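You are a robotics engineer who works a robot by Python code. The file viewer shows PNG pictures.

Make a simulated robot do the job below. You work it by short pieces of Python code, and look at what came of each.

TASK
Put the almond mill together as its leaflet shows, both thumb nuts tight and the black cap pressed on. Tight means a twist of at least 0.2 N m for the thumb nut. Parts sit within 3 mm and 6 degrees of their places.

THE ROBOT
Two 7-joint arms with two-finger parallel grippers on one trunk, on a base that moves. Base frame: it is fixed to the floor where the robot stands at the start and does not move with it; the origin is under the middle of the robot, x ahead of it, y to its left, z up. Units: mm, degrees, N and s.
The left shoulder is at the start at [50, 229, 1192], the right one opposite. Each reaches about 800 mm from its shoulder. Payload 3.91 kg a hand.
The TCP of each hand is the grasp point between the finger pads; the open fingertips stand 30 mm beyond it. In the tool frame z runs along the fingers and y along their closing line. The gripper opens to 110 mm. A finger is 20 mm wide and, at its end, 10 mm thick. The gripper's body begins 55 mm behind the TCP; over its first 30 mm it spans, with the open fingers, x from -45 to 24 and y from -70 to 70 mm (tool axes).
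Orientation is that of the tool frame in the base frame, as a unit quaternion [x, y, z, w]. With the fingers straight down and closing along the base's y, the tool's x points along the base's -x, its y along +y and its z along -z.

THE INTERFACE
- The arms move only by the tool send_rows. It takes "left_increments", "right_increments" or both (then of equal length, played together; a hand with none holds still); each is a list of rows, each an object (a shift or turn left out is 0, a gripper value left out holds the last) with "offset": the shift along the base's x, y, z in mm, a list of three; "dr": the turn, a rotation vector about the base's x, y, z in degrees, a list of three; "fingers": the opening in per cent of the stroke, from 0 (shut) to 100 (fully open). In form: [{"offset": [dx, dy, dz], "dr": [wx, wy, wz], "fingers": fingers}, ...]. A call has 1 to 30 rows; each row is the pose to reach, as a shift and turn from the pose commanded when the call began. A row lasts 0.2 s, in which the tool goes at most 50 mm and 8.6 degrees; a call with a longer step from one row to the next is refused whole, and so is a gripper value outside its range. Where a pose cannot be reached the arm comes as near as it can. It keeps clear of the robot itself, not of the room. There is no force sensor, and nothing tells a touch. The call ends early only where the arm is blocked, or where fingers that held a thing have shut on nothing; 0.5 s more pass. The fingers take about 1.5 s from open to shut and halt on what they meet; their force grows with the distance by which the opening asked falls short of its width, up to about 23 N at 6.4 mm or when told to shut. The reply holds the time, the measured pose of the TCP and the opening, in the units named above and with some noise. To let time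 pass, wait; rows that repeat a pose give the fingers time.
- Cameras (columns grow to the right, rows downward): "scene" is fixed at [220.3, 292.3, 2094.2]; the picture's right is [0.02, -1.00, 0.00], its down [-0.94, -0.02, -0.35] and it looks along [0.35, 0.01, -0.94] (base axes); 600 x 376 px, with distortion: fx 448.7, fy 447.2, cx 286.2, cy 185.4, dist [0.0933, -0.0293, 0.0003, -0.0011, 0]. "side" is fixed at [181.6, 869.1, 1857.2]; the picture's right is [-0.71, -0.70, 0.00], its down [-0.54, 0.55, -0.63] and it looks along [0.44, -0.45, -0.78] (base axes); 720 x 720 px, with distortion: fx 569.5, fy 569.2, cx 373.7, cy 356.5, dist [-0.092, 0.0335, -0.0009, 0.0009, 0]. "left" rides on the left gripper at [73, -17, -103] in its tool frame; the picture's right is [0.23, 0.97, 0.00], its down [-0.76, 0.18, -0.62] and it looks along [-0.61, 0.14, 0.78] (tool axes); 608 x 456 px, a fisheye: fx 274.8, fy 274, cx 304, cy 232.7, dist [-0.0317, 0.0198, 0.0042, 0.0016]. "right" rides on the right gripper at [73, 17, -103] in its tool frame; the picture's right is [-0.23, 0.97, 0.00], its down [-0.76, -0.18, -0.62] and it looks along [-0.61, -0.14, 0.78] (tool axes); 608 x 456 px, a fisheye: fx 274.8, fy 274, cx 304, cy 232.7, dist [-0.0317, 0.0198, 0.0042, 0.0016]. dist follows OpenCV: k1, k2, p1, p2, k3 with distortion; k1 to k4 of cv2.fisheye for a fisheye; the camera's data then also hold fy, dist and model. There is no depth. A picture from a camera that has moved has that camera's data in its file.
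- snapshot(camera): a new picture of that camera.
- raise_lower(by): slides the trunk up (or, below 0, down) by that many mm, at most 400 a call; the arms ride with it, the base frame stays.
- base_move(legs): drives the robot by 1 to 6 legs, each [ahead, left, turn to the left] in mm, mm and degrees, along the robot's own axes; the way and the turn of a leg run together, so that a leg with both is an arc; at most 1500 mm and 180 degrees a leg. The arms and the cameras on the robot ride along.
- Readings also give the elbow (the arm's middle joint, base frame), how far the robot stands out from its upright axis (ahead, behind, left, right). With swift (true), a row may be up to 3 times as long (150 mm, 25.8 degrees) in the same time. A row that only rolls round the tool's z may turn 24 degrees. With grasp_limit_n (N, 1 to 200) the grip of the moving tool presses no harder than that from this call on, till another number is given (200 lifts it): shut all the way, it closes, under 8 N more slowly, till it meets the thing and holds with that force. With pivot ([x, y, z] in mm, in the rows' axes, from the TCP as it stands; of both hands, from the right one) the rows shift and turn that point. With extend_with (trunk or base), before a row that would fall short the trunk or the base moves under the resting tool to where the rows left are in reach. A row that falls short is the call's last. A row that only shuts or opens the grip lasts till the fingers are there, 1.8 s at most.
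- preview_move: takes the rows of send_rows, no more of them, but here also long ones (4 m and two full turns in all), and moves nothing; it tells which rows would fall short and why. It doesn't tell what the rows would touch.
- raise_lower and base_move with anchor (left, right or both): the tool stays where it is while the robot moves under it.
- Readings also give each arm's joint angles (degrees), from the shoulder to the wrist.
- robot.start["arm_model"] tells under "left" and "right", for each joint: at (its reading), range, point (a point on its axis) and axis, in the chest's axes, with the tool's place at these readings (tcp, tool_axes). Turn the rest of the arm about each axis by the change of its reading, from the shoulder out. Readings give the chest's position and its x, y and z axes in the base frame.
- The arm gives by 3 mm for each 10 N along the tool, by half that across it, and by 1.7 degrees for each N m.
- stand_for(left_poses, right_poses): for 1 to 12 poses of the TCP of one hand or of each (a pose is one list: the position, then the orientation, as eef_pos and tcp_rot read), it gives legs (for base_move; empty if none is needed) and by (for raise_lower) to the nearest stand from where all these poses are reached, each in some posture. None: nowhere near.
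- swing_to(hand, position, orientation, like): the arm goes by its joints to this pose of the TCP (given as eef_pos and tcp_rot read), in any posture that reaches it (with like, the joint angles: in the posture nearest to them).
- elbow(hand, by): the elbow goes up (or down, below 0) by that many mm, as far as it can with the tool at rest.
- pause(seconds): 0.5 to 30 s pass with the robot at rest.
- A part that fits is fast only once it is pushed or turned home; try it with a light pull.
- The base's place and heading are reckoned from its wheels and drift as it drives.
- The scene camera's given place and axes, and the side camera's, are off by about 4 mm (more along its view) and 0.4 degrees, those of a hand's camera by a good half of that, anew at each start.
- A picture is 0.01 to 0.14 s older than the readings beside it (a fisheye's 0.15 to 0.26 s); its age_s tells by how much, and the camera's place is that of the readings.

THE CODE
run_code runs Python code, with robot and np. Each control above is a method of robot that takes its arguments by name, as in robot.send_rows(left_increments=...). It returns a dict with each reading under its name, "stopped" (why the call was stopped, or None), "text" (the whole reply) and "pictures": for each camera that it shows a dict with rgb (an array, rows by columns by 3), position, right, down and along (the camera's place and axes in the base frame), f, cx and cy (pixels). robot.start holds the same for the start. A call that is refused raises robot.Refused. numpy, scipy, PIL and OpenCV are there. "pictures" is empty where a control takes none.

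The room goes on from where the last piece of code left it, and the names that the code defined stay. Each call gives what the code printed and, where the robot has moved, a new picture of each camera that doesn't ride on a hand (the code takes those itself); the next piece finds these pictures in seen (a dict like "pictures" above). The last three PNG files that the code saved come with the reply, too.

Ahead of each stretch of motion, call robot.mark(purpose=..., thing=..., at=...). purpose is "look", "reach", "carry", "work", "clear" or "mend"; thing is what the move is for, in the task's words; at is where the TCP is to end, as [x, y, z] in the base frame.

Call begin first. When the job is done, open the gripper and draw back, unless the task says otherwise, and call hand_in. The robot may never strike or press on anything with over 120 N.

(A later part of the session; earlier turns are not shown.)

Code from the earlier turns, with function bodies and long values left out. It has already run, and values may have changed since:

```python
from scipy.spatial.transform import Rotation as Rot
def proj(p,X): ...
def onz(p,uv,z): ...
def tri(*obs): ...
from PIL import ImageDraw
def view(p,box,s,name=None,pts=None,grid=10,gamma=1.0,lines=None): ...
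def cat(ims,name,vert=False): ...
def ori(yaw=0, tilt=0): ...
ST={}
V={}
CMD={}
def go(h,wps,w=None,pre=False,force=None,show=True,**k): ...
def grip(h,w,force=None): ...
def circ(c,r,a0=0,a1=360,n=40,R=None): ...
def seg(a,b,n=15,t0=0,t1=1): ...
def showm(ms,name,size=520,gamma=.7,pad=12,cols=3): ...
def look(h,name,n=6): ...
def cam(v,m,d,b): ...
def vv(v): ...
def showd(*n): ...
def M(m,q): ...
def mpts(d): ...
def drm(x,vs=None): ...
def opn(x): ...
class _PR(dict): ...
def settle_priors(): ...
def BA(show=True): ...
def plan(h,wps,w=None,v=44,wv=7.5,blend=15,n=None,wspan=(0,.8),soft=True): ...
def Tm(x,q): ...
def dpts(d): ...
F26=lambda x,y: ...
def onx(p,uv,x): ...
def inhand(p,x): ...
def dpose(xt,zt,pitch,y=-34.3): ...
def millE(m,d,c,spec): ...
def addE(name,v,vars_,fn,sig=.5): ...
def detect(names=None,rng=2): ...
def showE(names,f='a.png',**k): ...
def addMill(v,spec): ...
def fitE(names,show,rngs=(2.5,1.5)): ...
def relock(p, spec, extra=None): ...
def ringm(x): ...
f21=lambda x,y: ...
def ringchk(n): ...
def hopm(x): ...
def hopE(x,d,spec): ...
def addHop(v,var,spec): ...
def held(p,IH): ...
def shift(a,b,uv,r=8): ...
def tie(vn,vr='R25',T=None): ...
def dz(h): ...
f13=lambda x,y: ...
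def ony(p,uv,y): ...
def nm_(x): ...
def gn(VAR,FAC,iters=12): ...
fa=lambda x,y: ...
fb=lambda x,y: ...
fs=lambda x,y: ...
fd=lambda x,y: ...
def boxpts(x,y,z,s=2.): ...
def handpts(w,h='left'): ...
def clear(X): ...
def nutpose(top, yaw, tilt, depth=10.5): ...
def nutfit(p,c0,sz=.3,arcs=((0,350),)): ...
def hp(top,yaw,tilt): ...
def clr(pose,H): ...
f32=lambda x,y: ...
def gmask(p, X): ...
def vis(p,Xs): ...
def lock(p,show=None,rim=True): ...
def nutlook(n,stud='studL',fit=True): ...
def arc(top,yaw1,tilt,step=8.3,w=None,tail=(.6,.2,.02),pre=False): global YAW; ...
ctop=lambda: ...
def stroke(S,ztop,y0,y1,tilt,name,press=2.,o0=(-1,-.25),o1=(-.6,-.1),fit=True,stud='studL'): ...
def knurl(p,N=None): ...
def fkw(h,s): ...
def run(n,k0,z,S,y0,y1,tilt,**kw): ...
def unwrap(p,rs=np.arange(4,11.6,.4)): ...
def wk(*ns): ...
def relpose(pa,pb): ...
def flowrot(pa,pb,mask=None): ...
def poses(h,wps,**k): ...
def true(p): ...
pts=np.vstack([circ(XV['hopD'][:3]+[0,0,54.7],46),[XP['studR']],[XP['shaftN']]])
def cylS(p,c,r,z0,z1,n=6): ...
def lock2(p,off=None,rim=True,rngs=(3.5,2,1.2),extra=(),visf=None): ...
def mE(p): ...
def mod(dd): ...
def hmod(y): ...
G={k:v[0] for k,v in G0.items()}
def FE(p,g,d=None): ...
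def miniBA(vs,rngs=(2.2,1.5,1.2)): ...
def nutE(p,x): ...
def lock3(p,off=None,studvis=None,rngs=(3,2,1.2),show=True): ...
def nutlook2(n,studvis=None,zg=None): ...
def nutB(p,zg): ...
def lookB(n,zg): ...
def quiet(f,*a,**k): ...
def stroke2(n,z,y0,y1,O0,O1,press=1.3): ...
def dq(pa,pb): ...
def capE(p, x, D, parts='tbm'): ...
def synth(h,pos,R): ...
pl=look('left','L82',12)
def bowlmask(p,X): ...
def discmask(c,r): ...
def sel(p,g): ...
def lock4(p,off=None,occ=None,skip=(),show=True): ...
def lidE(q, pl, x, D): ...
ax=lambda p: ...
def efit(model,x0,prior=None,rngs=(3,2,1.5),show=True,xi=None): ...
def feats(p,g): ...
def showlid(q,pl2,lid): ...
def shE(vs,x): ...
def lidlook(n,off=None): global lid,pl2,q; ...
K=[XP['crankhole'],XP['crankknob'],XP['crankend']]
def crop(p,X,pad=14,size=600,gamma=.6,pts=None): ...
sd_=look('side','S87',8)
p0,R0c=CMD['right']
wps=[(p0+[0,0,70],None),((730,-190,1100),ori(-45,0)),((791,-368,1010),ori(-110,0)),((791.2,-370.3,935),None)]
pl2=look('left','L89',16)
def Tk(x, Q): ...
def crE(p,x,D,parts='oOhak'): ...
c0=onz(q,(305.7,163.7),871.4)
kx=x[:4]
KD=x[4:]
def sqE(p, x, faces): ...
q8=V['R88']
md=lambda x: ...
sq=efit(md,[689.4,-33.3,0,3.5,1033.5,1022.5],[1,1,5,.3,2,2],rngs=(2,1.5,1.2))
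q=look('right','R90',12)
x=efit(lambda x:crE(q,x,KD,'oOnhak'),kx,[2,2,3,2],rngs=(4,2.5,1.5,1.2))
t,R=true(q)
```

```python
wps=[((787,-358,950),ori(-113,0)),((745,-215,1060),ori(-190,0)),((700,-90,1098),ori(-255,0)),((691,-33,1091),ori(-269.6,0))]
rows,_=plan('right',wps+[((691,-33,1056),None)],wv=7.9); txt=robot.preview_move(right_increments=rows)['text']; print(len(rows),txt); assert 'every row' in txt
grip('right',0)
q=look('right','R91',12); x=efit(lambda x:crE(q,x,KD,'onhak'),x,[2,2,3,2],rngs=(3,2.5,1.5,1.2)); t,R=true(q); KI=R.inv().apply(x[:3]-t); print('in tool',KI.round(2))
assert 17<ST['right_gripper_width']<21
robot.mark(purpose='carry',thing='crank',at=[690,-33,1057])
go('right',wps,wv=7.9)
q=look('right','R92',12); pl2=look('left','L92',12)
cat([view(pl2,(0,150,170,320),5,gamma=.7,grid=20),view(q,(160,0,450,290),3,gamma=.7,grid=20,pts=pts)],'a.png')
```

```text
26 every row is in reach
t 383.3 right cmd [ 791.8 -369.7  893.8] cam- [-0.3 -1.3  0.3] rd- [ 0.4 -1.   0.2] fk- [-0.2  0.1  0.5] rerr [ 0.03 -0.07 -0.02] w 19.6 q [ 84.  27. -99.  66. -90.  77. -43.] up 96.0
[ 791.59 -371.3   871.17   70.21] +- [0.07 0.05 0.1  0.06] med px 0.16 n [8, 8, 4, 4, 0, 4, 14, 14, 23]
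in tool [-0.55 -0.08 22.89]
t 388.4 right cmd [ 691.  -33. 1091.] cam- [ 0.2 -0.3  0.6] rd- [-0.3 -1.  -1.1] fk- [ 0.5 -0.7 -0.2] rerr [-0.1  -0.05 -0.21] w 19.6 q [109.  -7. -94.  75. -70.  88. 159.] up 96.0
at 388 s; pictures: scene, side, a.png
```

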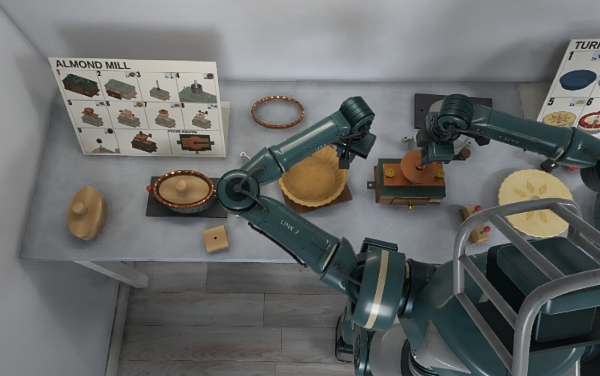

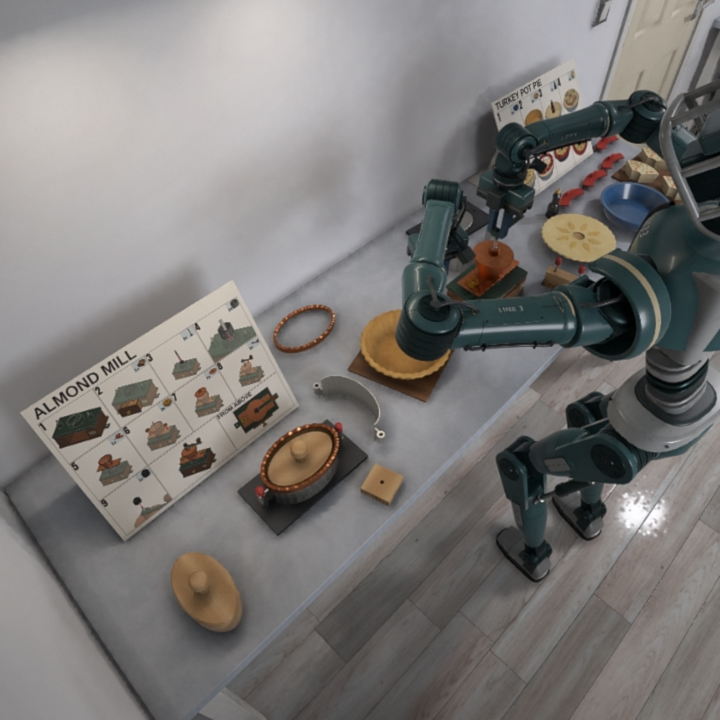

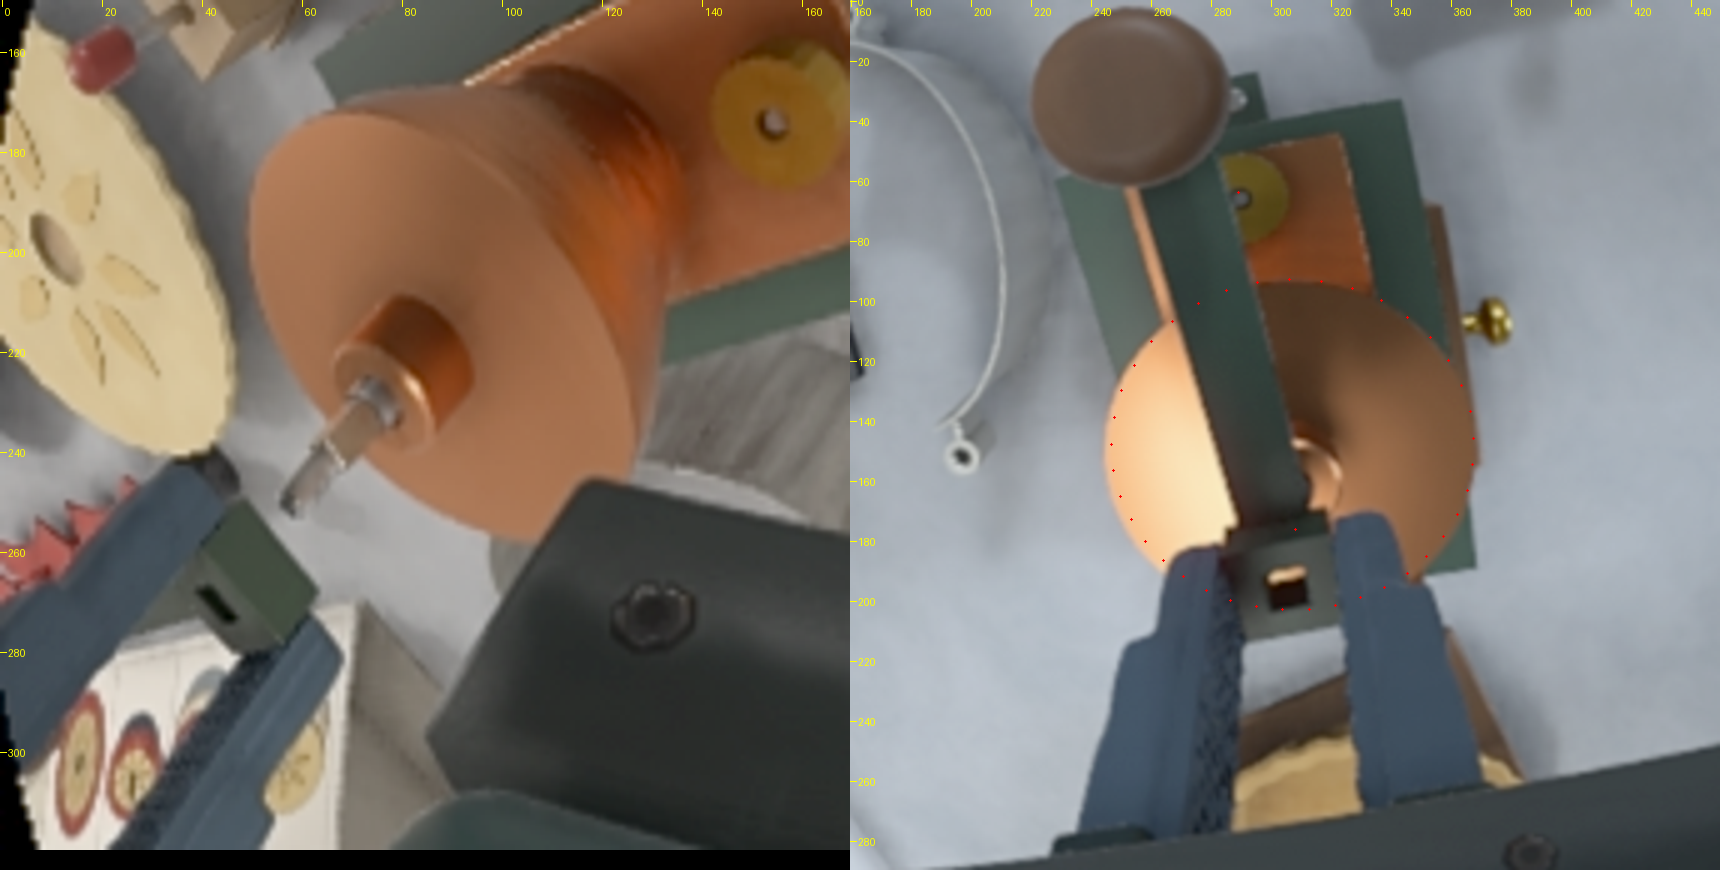

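```python
G.update(lx=689.7,ly=-33.3,lz=1004.4,lr=47.3)
_feats3=feats if '_feats3' not in globals() else _feats3
def feats(p,g):
    o=_feats3(p,g)
    if p.get('lid'):
        for k in('ri','ro','rn'): o.pop(k,None)
        az=np.degrees(np.arctan2(p['c0'][1]+33,p['c0'][0]-689.5)); top=np.hypot(p['c0'][0]-689.5,p['c0'][1]+33.3)<100
        o['lid']=circ((g['lx'],g['ly'],g['lz']),g['lr'],az+(25 if top else 85),az+(335 if top else 275),50 if top else 32)
    return o
def crankmask(kx):
    def f(p,X):
        Q=p['position']+(X[:,None]-p['position'])*np.linspace(.02,.985,200)[None,:,None]; u=Rot.from_euler('z',-kx[3],degrees=True).apply((Q-kx[:3]).reshape(-1,3)).reshape(Q.shape); x,y,z=u[...,0],abs(u[...,1]),u[...,2]
        return (((x>-12)&(x<100)&(y<np.where(x<12,12,8.5))&(z>-13)&(z<1))|((np.hypot(x-88,y)<14.5)&(z>-10)&(z<32))).any(1)
    return f
def lock5(p,off=None,kx=None,skip=(),show=True):
    p['lid']=True; dm=discmask(np.array([689.6,-33.3,1004.5]),50)
    oc=lambda p,X:(dm(p,X)&(X[:,2]<1000))|(crankmask(kx)(p,X) if kx is not None else False)
    return lock4(p,off=off,occ=oc,skip=skip,show=show)
def crL(p,x,D,H=11):
    a=D[0]; return [(p,Tk(x,X)) for X in(seg((-a,-a,0),(-a,a,0),8,.15,.85),seg((-a,-a,-H),(-a,a,-H),8,.1,.9),seg((-a,a,0),(-a,a,-H),6,.15,.85),seg((-a,-a,0),(-a,-a,-H),6,.15,.85))]
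kx0=np.r_[690.8,-33.2,1068,-89.6]
lock5(V['L89'],off=pl['off']); lock5(V['R88'],off=V['R88']['off'],skip=('mR','mL'))
efit(lambda x:[(v,circ(x[:3],x[3],a,b,n)) for v,a,b,n in((V['L89'],190,370,30),(V['R88'],80,310,40),(V['R88'],2,32,8))],[689.7,-33.3,1004.4,47.3],[2,2,2,1])
lock5(pl2,off=pl['off'],kx=kx0); lock5(q,off=np.array([-.5,-.5,0]),kx=kx0)
def tipE(p,x,top=True):
    o=[(p,X) for X in cylS(p,x[:3],3.0,x[2]-9,x[2]-2,6)]
    return o+[(p,circ(x[:3],x[3],0,330,12))] if top else o
tip=efit(lambda x:tipE(V['R88'],x)+tipE(V['L89'],x,False)+tipE(pl2,x,False),[689.5,-33.2,1046.5,2.3],[2,2,2,.5],rngs=(2.5,1.5,1.2))
md=lambda x:crE(q,x[:6],KD,'onhak')+crL(pl2,x[:6],KD,x[6])
x=efit(md,np.r_[kx0,0,0,11],[2,2,2,2,2,1,1.5],rngs=(3,2,1.5,1.2)); t,R=true(q); print('in tool',R.inv().apply(x[:3]-t).round(2),'hub-cmd',(x[:3]-q['cmd'][0]).round(2),'hub-tip',(Tk(x[:6],[0,0,-x[6]])-tip[:3]).round(2))
cat([view(pl2,(20,160,150,290),6.6,gamma=.7,grid=20,pts=np.vstack(pl2['Xs']+[b for a,b in md(x)+tipE(pl2,tip) if a is pl2])),view(q,(190,0,410,220),3.9,gamma=.7,grid=20,pts=np.vstack(q['Xs']+[b for a,b in md(x) if a is q]))],'a.png')
```

```text
[-0.62  1.7   0.86 -0.01 -0.07  0.09] +- [0.28 0.18 0.32 0.08 0.08 0.07] med px 0.17 n [3, 1, 15, 20, 11, 26, 30, 22, 20, 14]
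  true-cmd [-1.12  1.34  0.47] [-0.42  0.26  0.49]
[-1.12  0.03  0.13 -0.07  0.22  0.05] +- [0.11 0.1  0.14 0.06 0.08 0.06] med px 0.24 n [5, 3, 8, 6, 3, 9, 4, 12, 15, 12, 2, 8]
  true-cmd [-2.82  1.59  2.17] [-0.01  0.09 -0.15]
[ 689.31  -33.33 1004.29   47.18] +- [0.11 0.06 0.16 0.08] med px 0.27 n [25, 37, 8]
[-0.54  1.71  0.73 -0.02 -0.07  0.03] +- [0.28 0.18 0.32 0.08 0.08 0.07] med px 0.18 n [3, 2, 15, 20, 11, 25, 30, 22, 20, 14]
  true-cmd [-0.95  1.3   0.33] [-0.42  0.26  0.42]
[-0.49 -1.48  0.26 -0.13 -0.08  0.42] +- [0.16 0.2  0.31 0.08 0.07 0.08] med px 0.17 n [5, 3, 7, 11, 12, 9, 3, 11, 12]
  true-cmd [-0.57 -2.14  0.  ] [-0.23 -0.14  0.21]
[ 689.71  -33.31 1046.73    2.97] +- [0.08 0.05 0.16 0.07] med px 0.1 n [6, 6, 10, 6, 6, 5, 6]
[ 690.69  -34.75 1068.52  -89.36   -0.03    0.87   10.93] +- [0.08 0.05 0.09 0.1  0.27 0.2  0.17] med px 0.27 n [8, 7, 4, 0, 3, 4, 14, 10, 19, 8, 8, 5, 1]
in tool [-0.48 -0.21 22.48] hub-cmd [ -0.31  -1.75 -22.48] hub-tip [ 1.15 -1.45 10.85]
at 388 s; pictures: a.png
```

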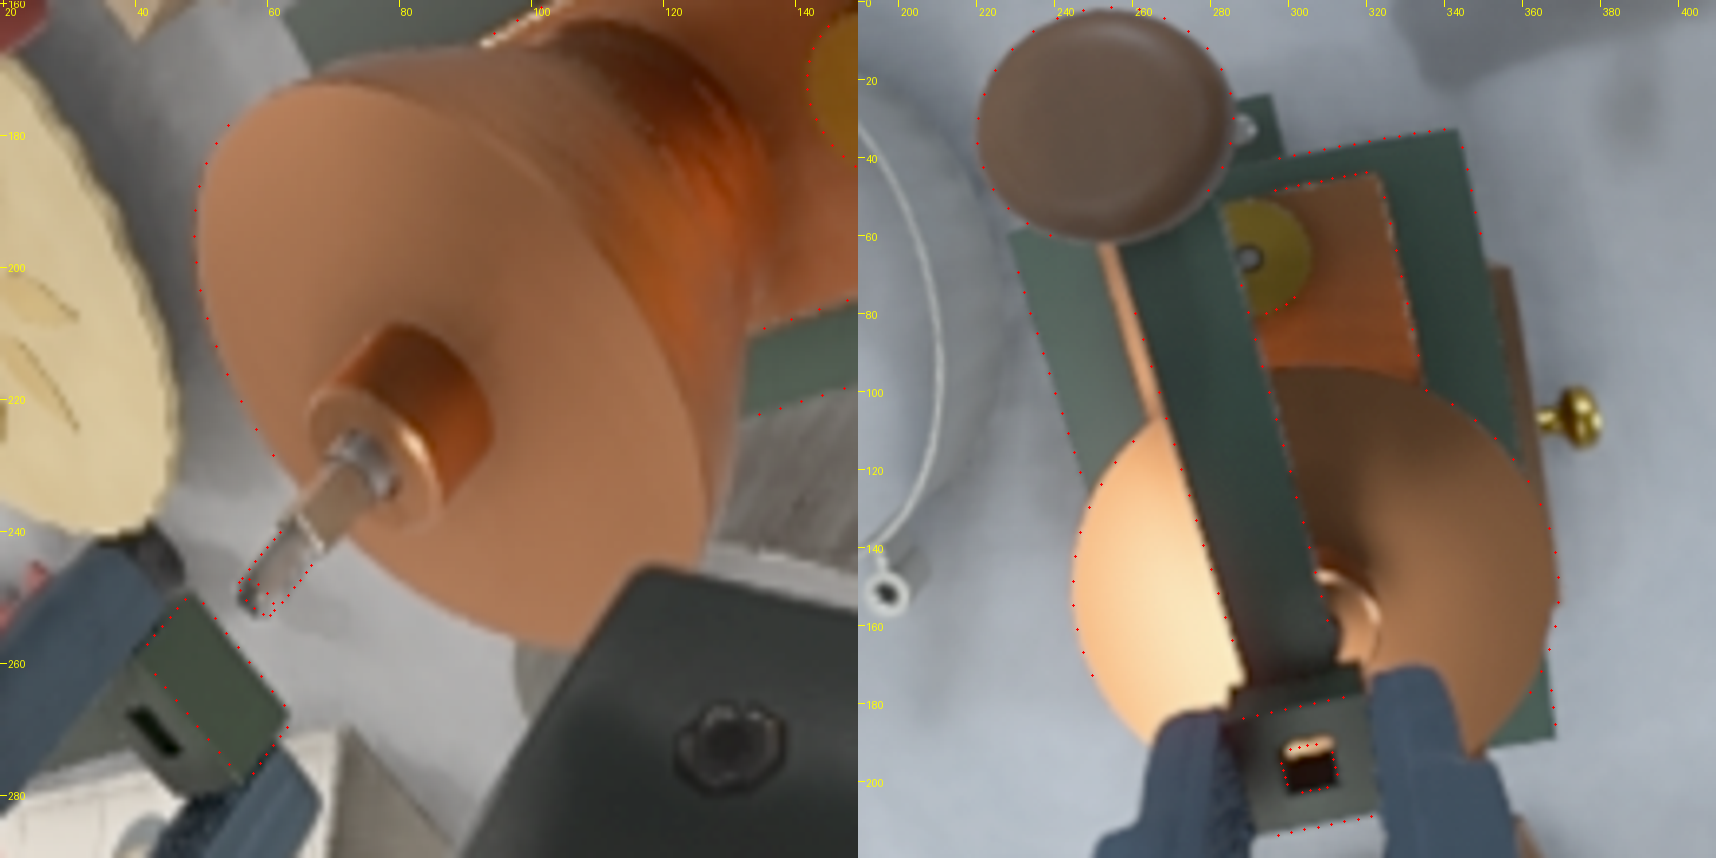

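```python
KOFF=np.array([-.3,-1.75,-22.5])
def cranklook(n,parts='onhak'):
    global q,pl2,x
    q=look('right','R%d'%n,12); pl2=look('left','L%d'%n,12); kx0=np.r_[CMD['right'][0]+KOFF,-89.5]
    lock5(pl2,off=V['L92']['off'],kx=kx0,show=False); lock5(q,off=KOFF+[-.25,-.4,22.5],kx=kx0)
    md=lambda x:crE(q,x[:6],KD,parts)+crL(pl2,x[:6],KD,11)
    x=efit(md,np.r_[kx0,0,0],[2,2,2,2,2,.5],rngs=(3.5,2,1.5,1.2)); t,R=true(q); print('in tool',R.inv().apply(x[:3]-t).round(2),'hub-cmd',(x[:3]-q['cmd'][0]).round(2),'hub-tip',(Tk(x[:6],[0,0,-11])-tip[:3]).round(2))
    efit(lambda y:crL(pl2,np.r_[y[0],x[1],y[1],x[3:]],KD,11),x[[0,2]],[2,2],rngs=(2,1.5))
    cat([view(pl2,(25,200,115,290),9,gamma=.7,grid=20,pts=np.vstack([b for a,b in md(x)+tipE(pl2,tip,False) if a is pl2])),view(q,(260,150,350,240),9,gamma=.7,grid=20,pts=np.vstack([b for a,b in md(x) if a is q]+[circ(tip[:3],2.4,n=9)]))],'a.png')
go('right',[(CMD['right'][0]+[-1.05,1.45,-8.5],None)],v=6)
cranklook(93)
```

```text
t 389.7 right cmd [ 690.   -31.6 1082.5] cam- [-0.4 -1.2 -0.2] rd- [-1.2 -0.7 -0.1] fk- [-0.  -0.4 -0.3] rerr [-0.06  0.01 -0.01] w 19.6 q [108.  -7. -95.  76. -71.  88. 160.] up 96.0
[-0.17 -0.1   0.62 -0.08 -0.    0.15] +- [0.15 0.19 0.26 0.08 0.07 0.08] med px 0.19 n [5, 3, 7, 11, 5, 11, 9, 2, 13, 13]
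  true-cmd [-0.93 -1.04  0.48] [-0.14  0.01  0.14]
[ 689.14  -32.11 1060.18  -89.22    0.39    0.14] +- [0.07 0.05 0.08 0.09 0.25 0.2 ] med px 0.33 n [7, 7, 4, 2, 3, 4, 14, 11, 21, 8, 8, 3, 6]
in tool [-0.53 -0.13 22.81] hub-cmd [ -0.81  -0.56 -22.32] hub-tip [-0.54  1.27  2.44]
[ 688.96 1060.  ] +- [0.12 0.1 ] med px 0.19 n [8, 8, 3, 6]
at 390 s; pictures: scene, side, a.png
```

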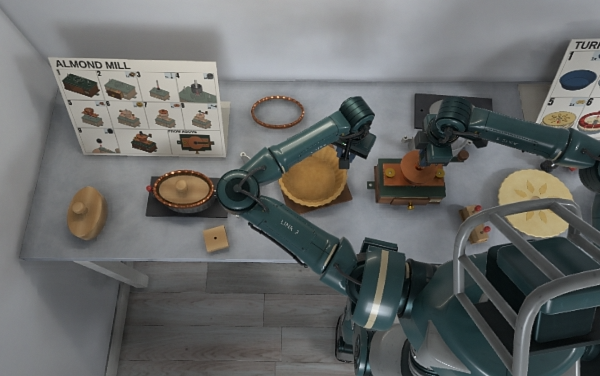

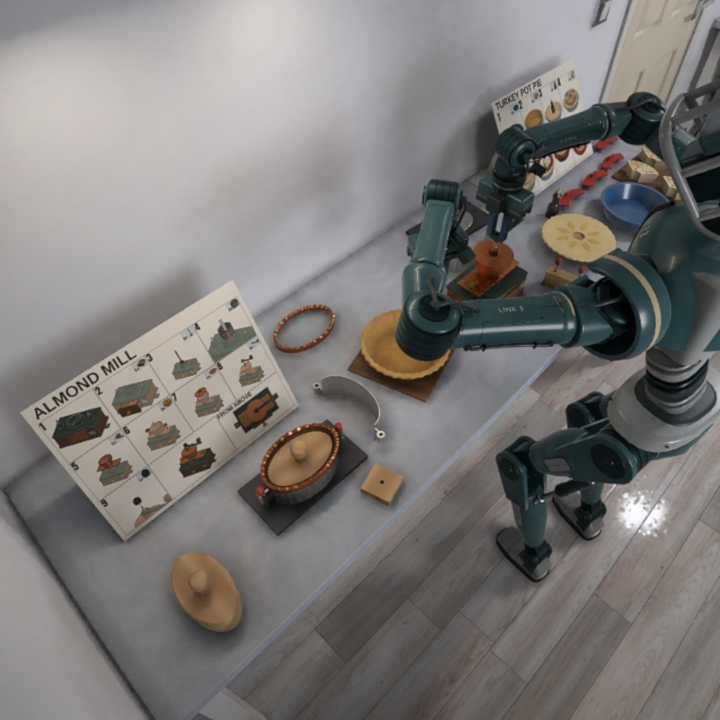

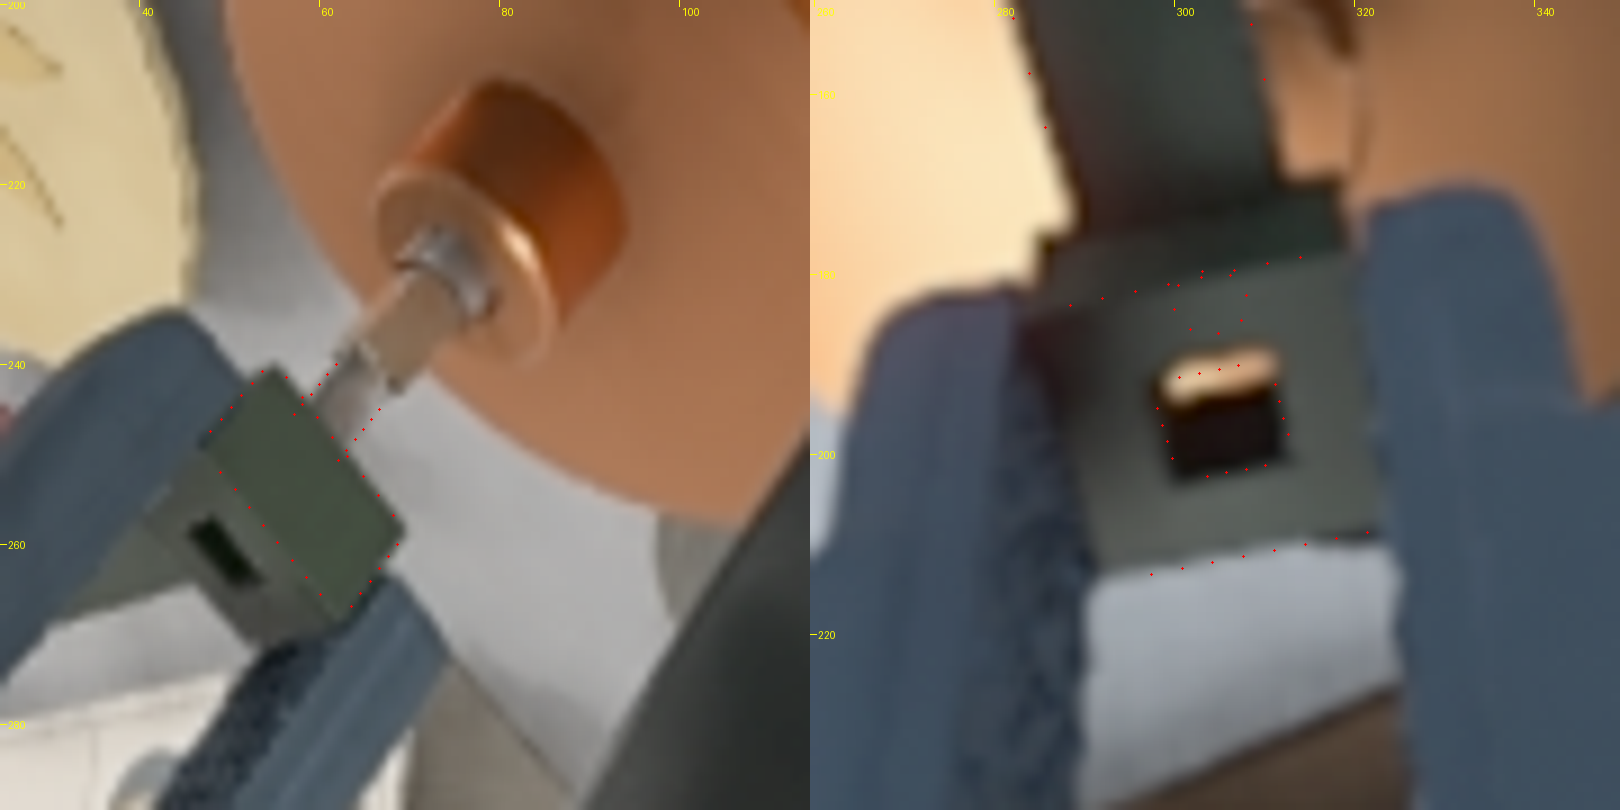

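```python
c=CMD['right'][0]+[.45,-1.0,0]; KOFF=np.array([-.7,-.8,-22.4])
go('right',[(c-[0,0,1.2],None),(c-[0,0,6.5],None)],v=2.5,blend=.4)
cranklook(94)
```

```text
t 391.2 right cmd [ 690.4  -32.6 1076. ] cam- [-1.7 -1.2 -0.9] rd- [-0.1  0.6 -1.2] fk- [-0.  -0.2 -1.1] rerr [-0.06  0.02 -0.08] w 19.6 q [107.  -7. -96.  76. -72.  87. 160.] up 96.0
[-0.09 -0.76  1.88 -0.06  0.    0.26] +- [0.14 0.17 0.27 0.08 0.08 0.1 ] med px 0.19 n [5, 6, 12, 5, 12, 9, 3, 13, 13]
  true-cmd [-0.96 -1.02  0.84] [-0.12  0.03  0.19]
[ 689.51  -33.04 1053.98  -89.46   -1.23    0.64] +- [0.08 0.05 0.07 0.09 0.2  0.19] med px 0.28 n [8, 7, 3, 3, 3, 4, 14, 13, 23, 8, 7, 3, 6]
in tool [-0.58 -0.09 22.86] hub-cmd [ -0.89  -0.49 -22.02] hub-tip [-0.07  0.04 -3.76]
[ 689.26 1053.93] +- [0.13 0.11] med px 0.19 n [8, 7, 3, 6]
at 391 s; pictures: scene, side, a.png
```

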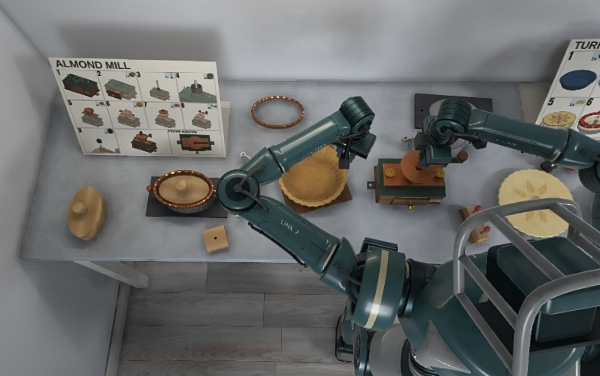

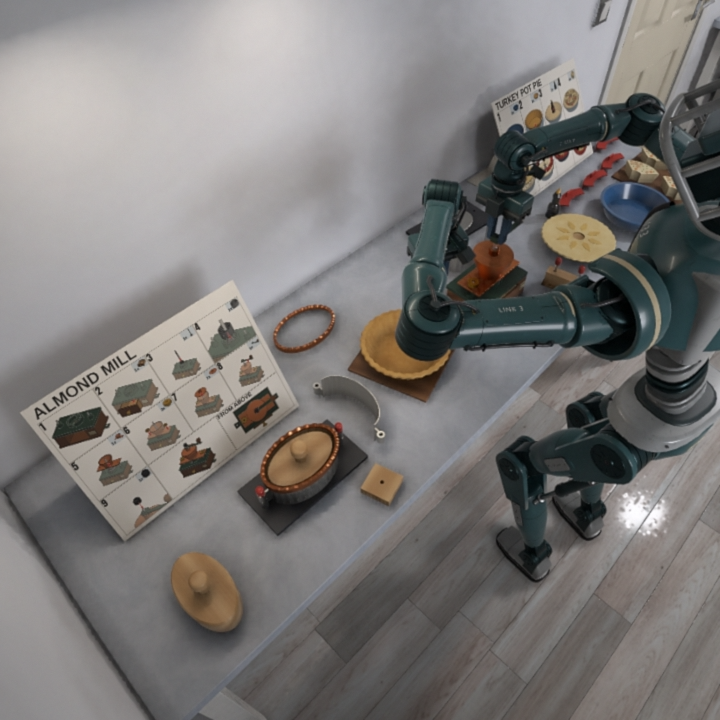

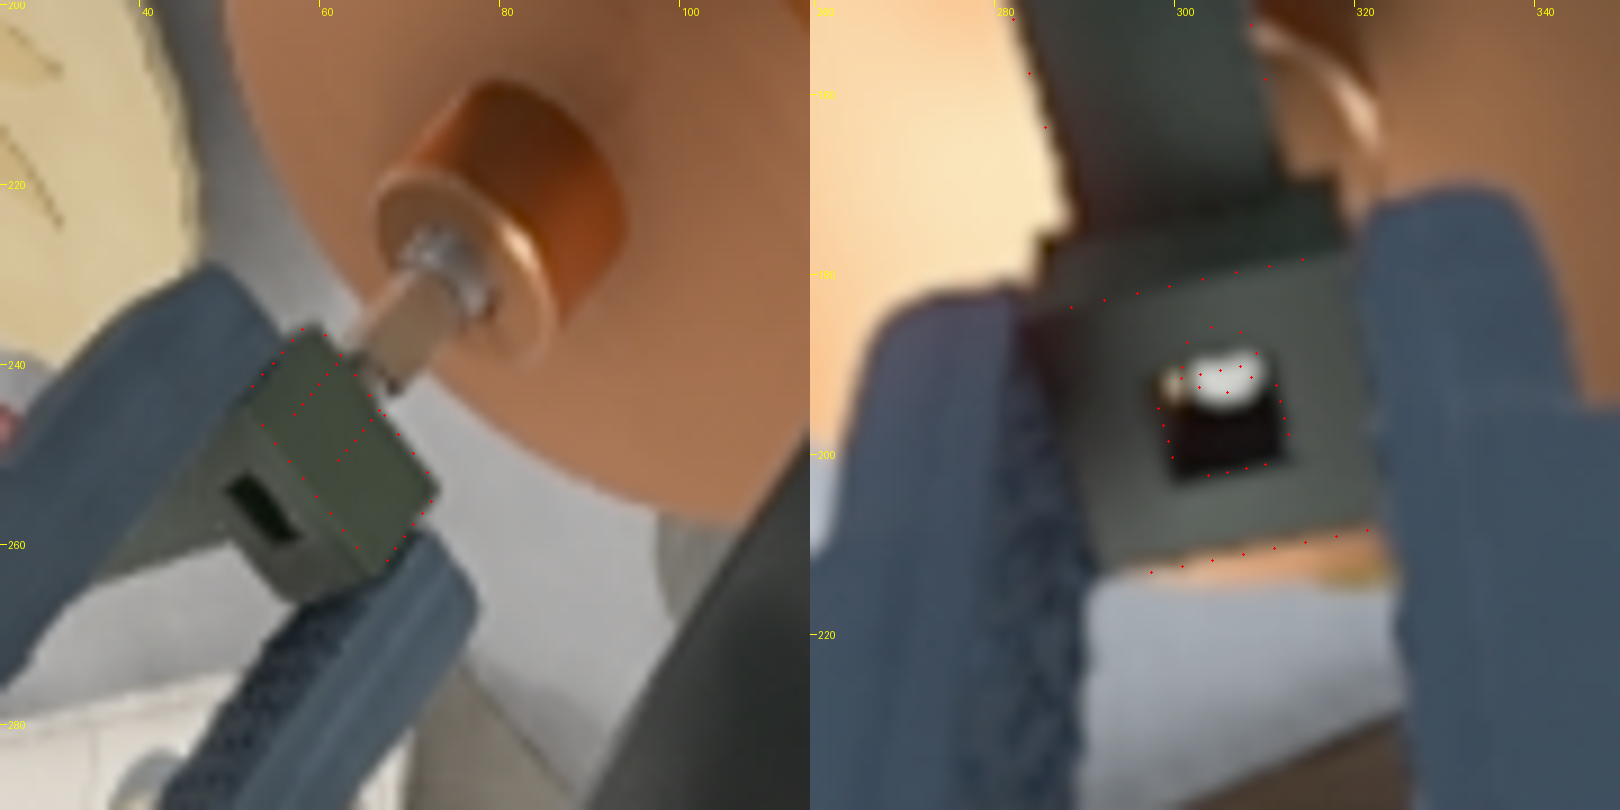

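```python
KOFF=np.array([-.8,-.6,-22.2])
go('right',[(CMD['right'][0]+[.15,-.1,-12],None)],v=4)
cranklook(95,'onak')
```

```text
t 392.7 right cmd [ 690.6  -32.6 1064. ] cam- [-1.1 -1.3 -0.6] rd- [-0.4 -0.6 -0.6] fk- [ 0.5 -0.3 -0.4] rerr [-0.1  -0.05 -0.06] w 19.6 q [106.  -7. -96.  76. -72.  86. 160.] up 96.0
[-0.39 -0.08  1.54  0.05 -0.01  0.23] +- [0.13 0.16 0.25 0.08 0.08 0.09] med px 0.2 n [5, 7, 12, 5, 12, 9, 13, 12]
  true-cmd [-1.1  -1.02  0.94] [-0.05 -0.06  0.16]
[ 689.49  -33.03 1041.82  -89.44   -1.42    0.55] +- [0.1  0.05 0.09 0.11 0.23 0.21] med px 0.3 n [8, 8, 13, 14, 21, 7, 5, 3, 6]
in tool [-0.65 -0.03 23.12] hub-cmd [ -1.06  -0.38 -22.18] hub-tip [ -0.11   0.01 -15.91]
[ 689.58 1041.38] +- [0.13 0.12] med px 0.15 n [7, 6, 3, 6]
at 393 s; pictures: scene, side, a.png
```

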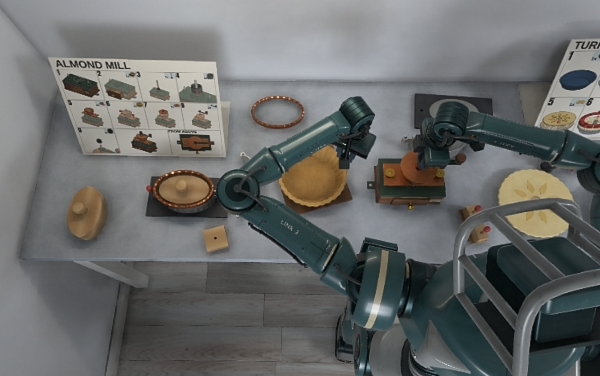

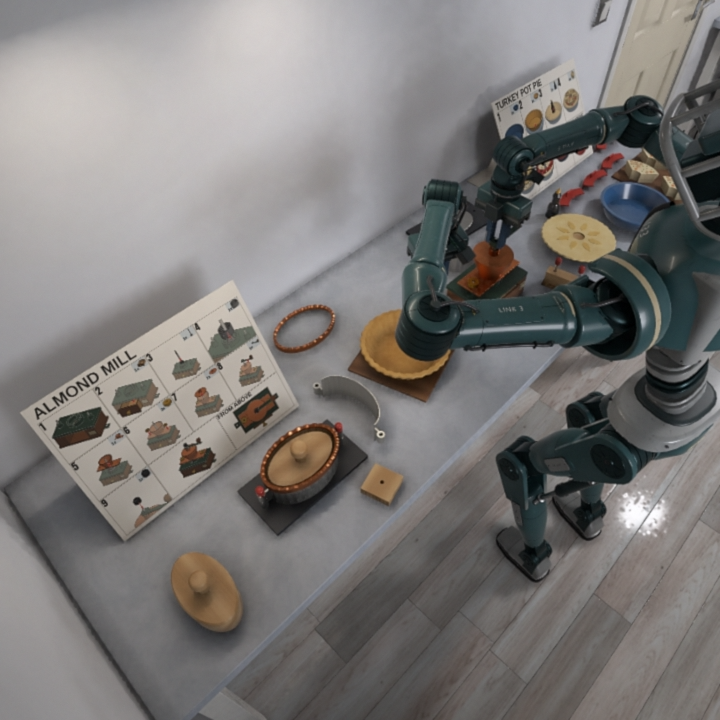

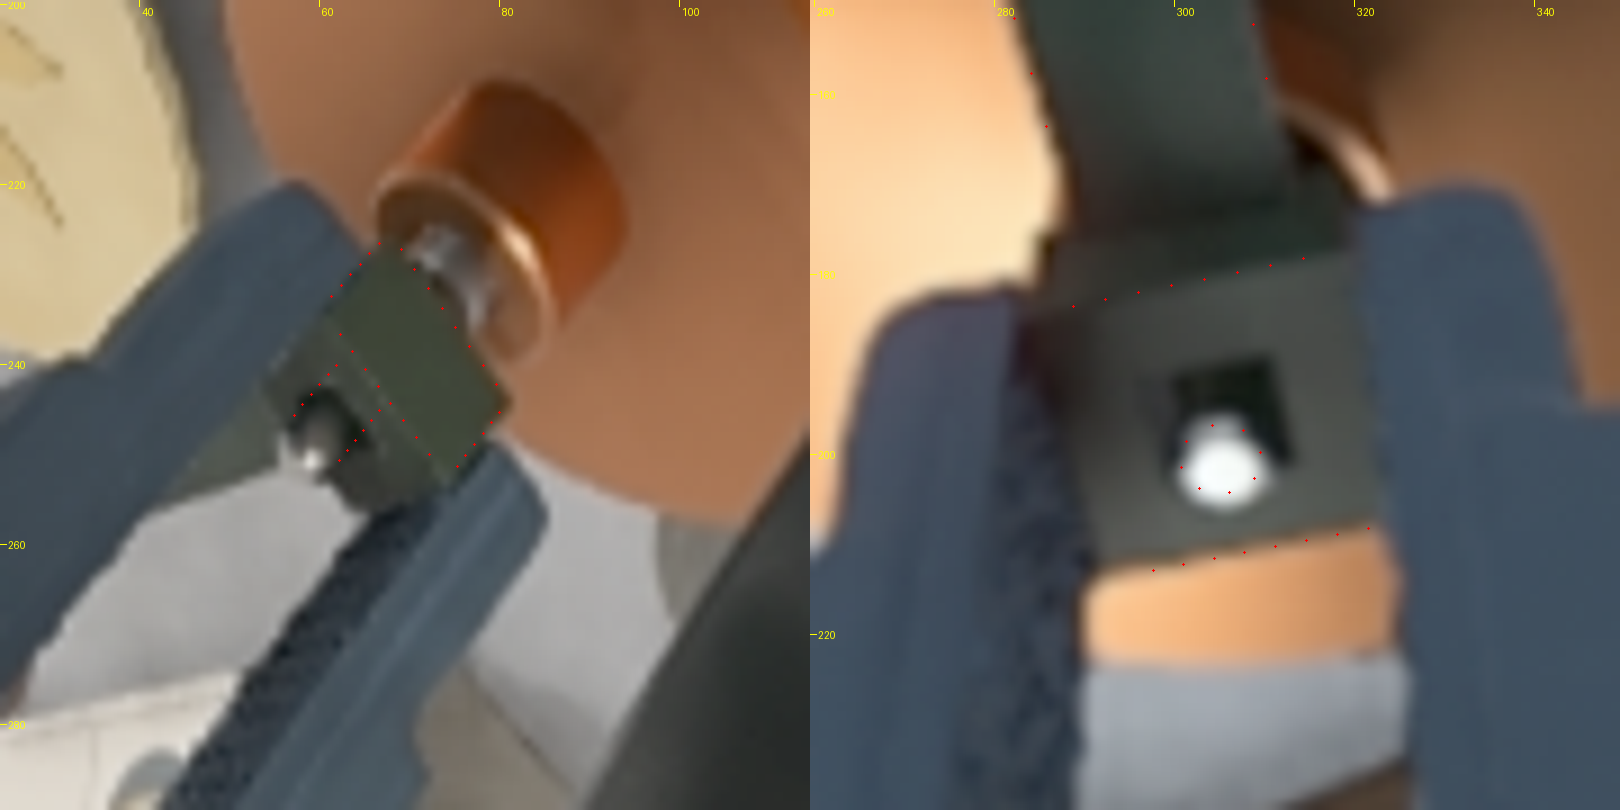

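```python
KOFF=np.array([-1.,-.5,-20.8])
go('right',[(CMD['right'][0]+[.1,-.05,-9.5],None)],v=4)
cranklook(96,'nak')
```

```text
t 394.2 right cmd [ 690.7  -32.7 1054.5] cam- [-1.3 -0.7  3.8] rd- [-1.2  0.1  3.8] fk- [ 0.2 -0.6  3.2] rerr [-0.06 -0.02 -0.15] w 19.6 q [106.  -7. -97.  77. -73.  85. 160.] up 96.0
[-0.13 -0.59  0.96 -0.02 -0.01  0.3 ] +- [0.12 0.14 0.23 0.07 0.08 0.1 ] med px 0.27 n [5, 7, 11, 5, 12, 9, 14, 13]
  true-cmd [-1.37 -0.9   4.77] [-0.08 -0.03  0.15]
[ 689.21  -33.   1036.    -89.38   -1.66    0.85] +- [0.11 0.06 0.11 0.12 0.24 0.22] med px 0.39 n [8, 14, 14, 23, 7, 7, 3, 5]
in tool [-0.63  0.08 23.27] hub-cmd [ -1.44  -0.3  -18.5 ] hub-tip [ -0.33  -0.01 -21.72]
[ 689.49 1035.64] +- [0.14 0.12] med px 0.15 n [7, 7, 6, 6]
at 394 s; pictures: scene, side, a.png
```

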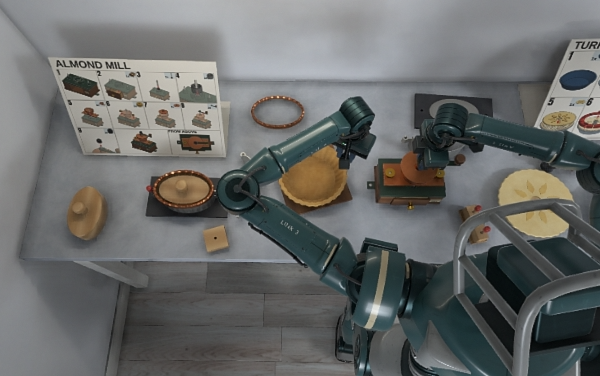

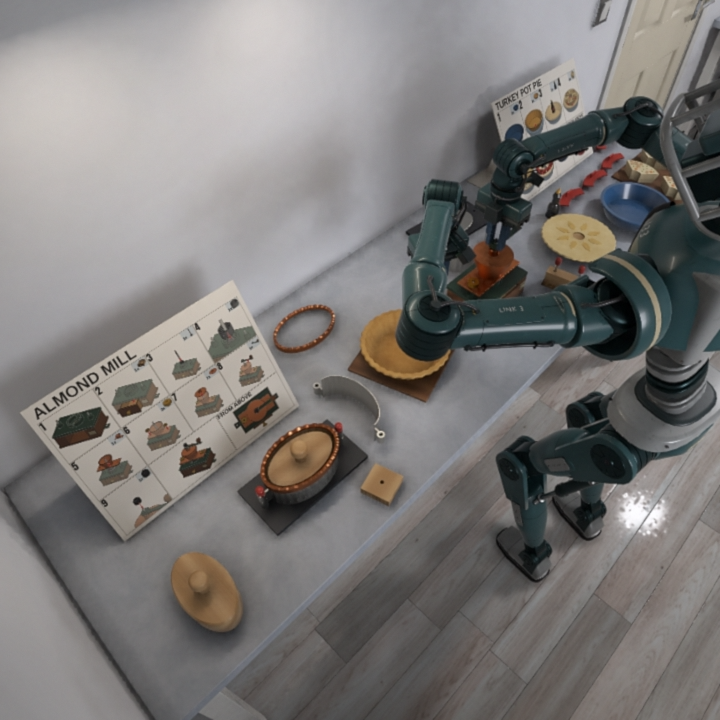

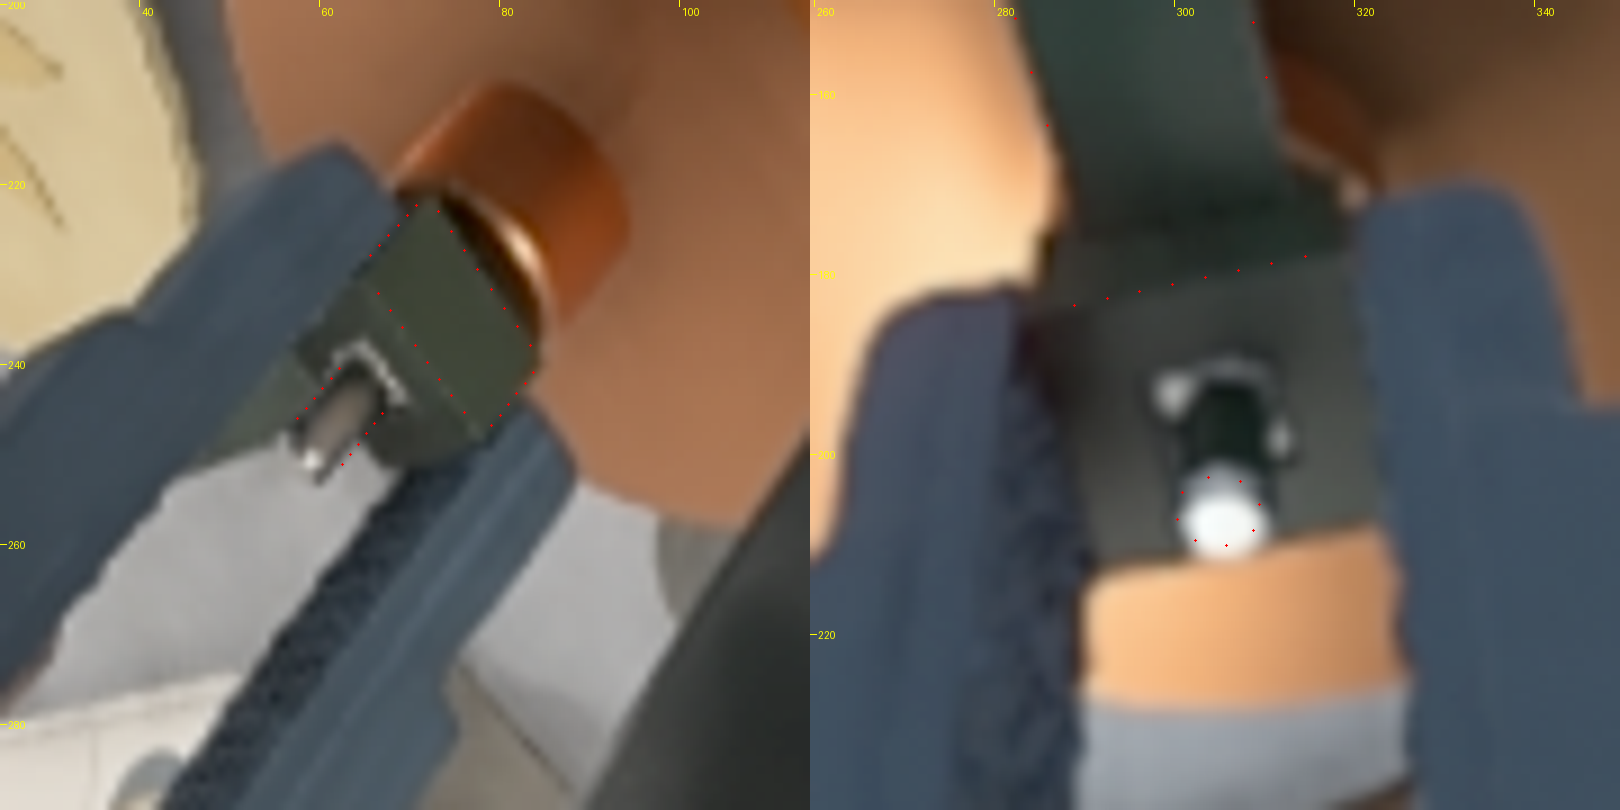

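```python
tp=np.array([[689.5,-33,1025],[689.5,-33,1046],[689.5,-33,1070]]); p0=CMD['right'][0]
im=view(V['R89'],(0,0,608,456),2,grid=50); d=ImageDraw.Draw(im)
for i,(pos,yw) in enumerate((((850,-110,1085),90.4),((850,-90,1085),90.4),((845,-105,1085),84),((720,-215,1095),150),((740,-200,1090),160))):
    s=synth('right',pos,ori(yw,0)); u=proj(s,tp)*2; d.line([tuple(a) for a in u],fill='red',width=3); d.text(tuple(u[0]),str(i),fill='yellow'); print(i,s['position'].round())
    go('right',[(p0+[0,0,38],None),(pos,ori(yw,0))],pre=True)
im.save('a.png')
```

```text
0 [ 834. -185. 1191.]
right hand would fall short: row 7, 8, 9 (row 7: joint 2 at its end (1 is at the shoulder); short by 5.0 mm and 0.0 degrees; the last pose is in reach with the trunk moved by 50.0 mm; with extend_with the robot looks for a place from which the rows are in reach)
1 [ 834. -165. 1191.]
right hand would fall short: row 6, 7, 8, 9 (row 6: joint 2 at its end (1 is at the shoulder); short by 8.0 mm and 0.0 degrees; no clear posture reaches the last pose from here; it does with the base 100.0 mm ahead and 0.0 to the left; it does with the tool turned by [0.0, -30.0, 0.0] degrees about the base axes; with extend_with the robot looks for a place from which the rows are in reach)
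2 [ 820. -178. 1191.]
every row is in reach
3 [ 777. -267. 1201.]
every row is in reach
4 [ 805. -241. 1196.]
every row is in reach
at 394 s; pictures: scene, side, a.png
```

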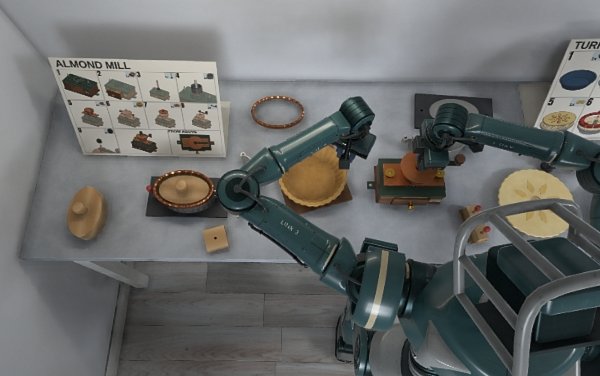

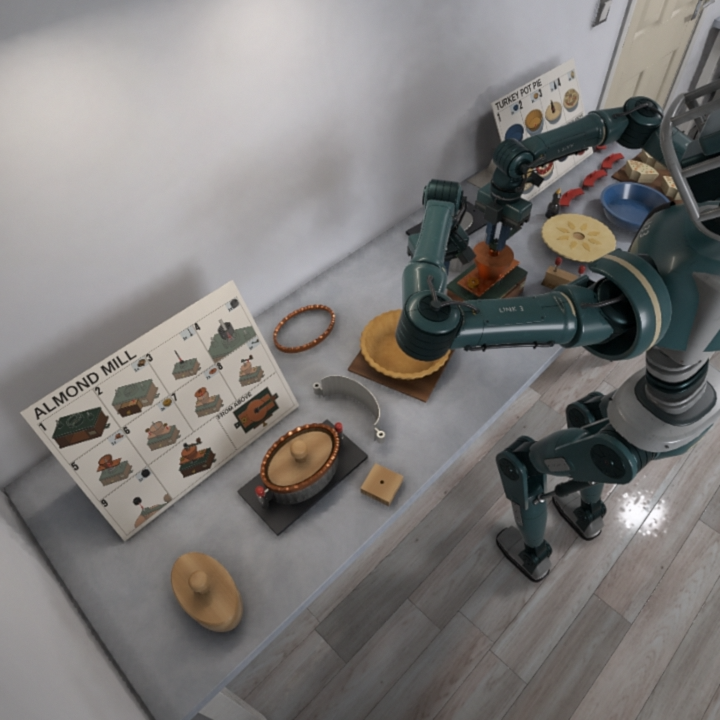

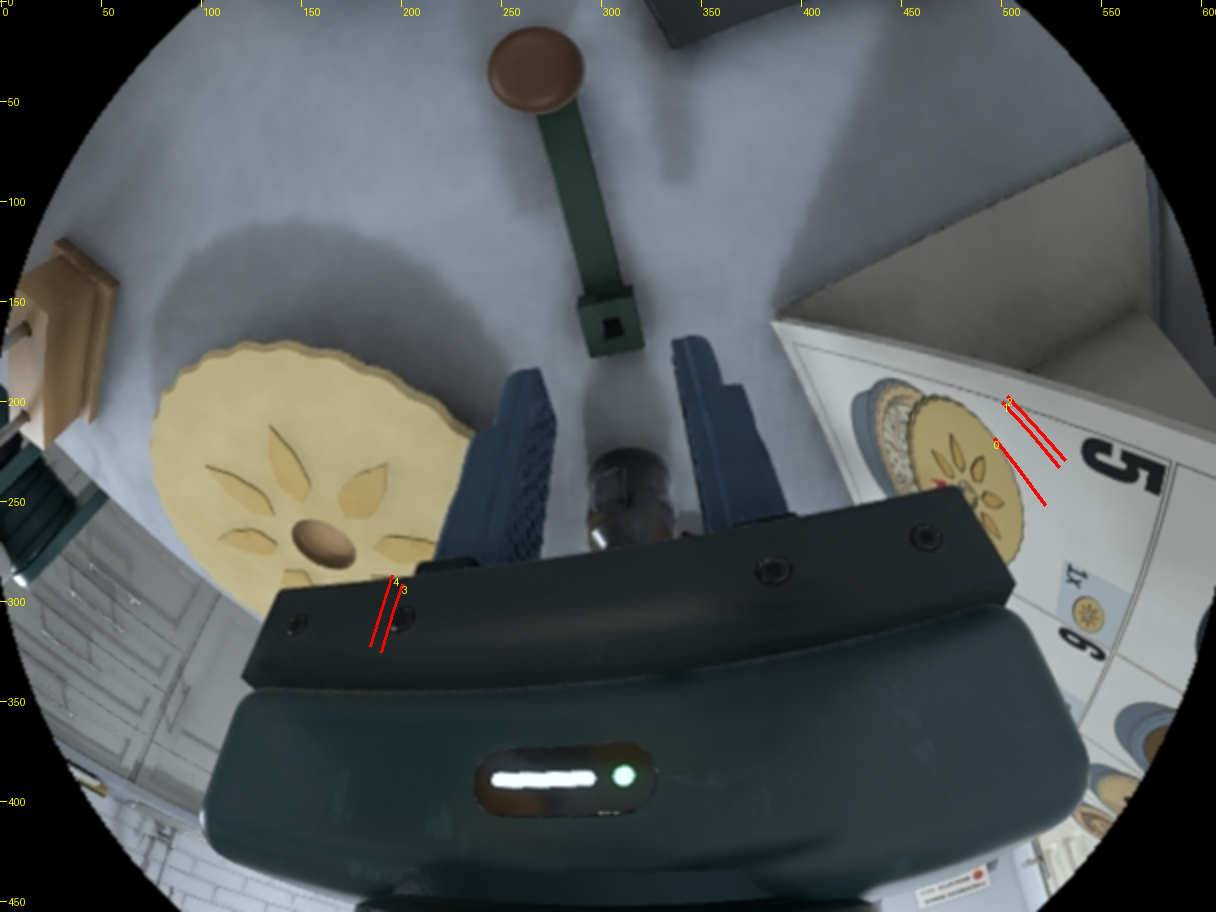

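```python
ok=None
for pos,yw in(((840,-160,1090),80),((840,-150,1090),82),((840,-135,1090),82),((840,-120,1088),83)):
    u=proj(synth('right',pos,ori(yw,0)),tp); wps=[(p0+[0,0,45],None),(pos,ori(yw,0))]; rows,_=plan('right',wps,v=34,blend=8); txt=robot.preview_move(right_increments=rows)['text']
    mg=min(a[0]-(478+(a[1]-243)*.62) for a in u); print(pos,yw,u.round().tolist(),round(mg),txt[:90])
    if ok is None and 'every row' in txt and mg>12: ok=wps
print([ps[0].round().tolist() for ps in poses('right',ok,v=34,blend=8)])
robot.mark(purpose='clear',thing='crank',at=list(ok[-1][0]))
go('right',[(p0+[0,0,3.5],None)],w=34,wspan=(0,.3))
q=look('right','R97',12)
go('right',ok,v=34,blend=8)
q=look('right','R98',16); pl2=look('left','L98',16)
cat([view(pl2,(0,150,170,320),5,gamma=.7,grid=20),view(q,(380,100,600,320),3.9,gamma=.7,grid=20)],'a.png')
```

```text
(840, -160, 1090) 80 [[498.0, 231.0], [509.0, 246.0], [521.0, 264.0]] 28 every row is in reach
(840, -150, 1090) 82 [[495.0, 229.0], [506.0, 243.0], [519.0, 262.0]] 26 every row is in reach
(840, -135, 1090) 82 [[497.0, 217.0], [508.0, 231.0], [522.0, 250.0]] 35 every row is in reach
(840, -120, 1088) 83 [[498.0, 208.0], [510.0, 223.0], [524.0, 241.0]] 41 every row is in reach
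[[691.0, -33.0, 1071.0], [695.0, -36.0, 1098.0], [719.0, -56.0, 1098.0], [743.0, -78.0, 1096.0], [768.0, -99.0, 1095.0], [793.0, -120.0, 1093.0], [818.0, -142.0, 1091.0], [833.0, -154.0, 1090.0], [839.0, -159.0, 1090.0], [840.0, -160.0, 1090.0], [840.0, -160.0, 1090.0]]
t 395.3 right cmd [ 690.7  -32.7 1058. ] cam- [-1.  -0.7  0.1] rd- [-0.9  0.2  0.1] fk- [ 0.2 -0.4 -0.1] rerr [-0.07 -0.02 -0.14] w 33.9 q [106.  -7. -97.  77. -73.  85. 160.] up 96.0
t 397.6 right cmd [ 840. -160. 1090.] cam- [-0.6 -0.5 -0.2] rd- [-0.7  0.  -0.6] fk- [-0.1 -0.4 -0.6] rerr [0.2  0.22 0.16] w 33.9 q [103.  -9. -99.  35. -74.  94. 131.] up 96.0
at 398 s; pictures: scene, side, a.png
```

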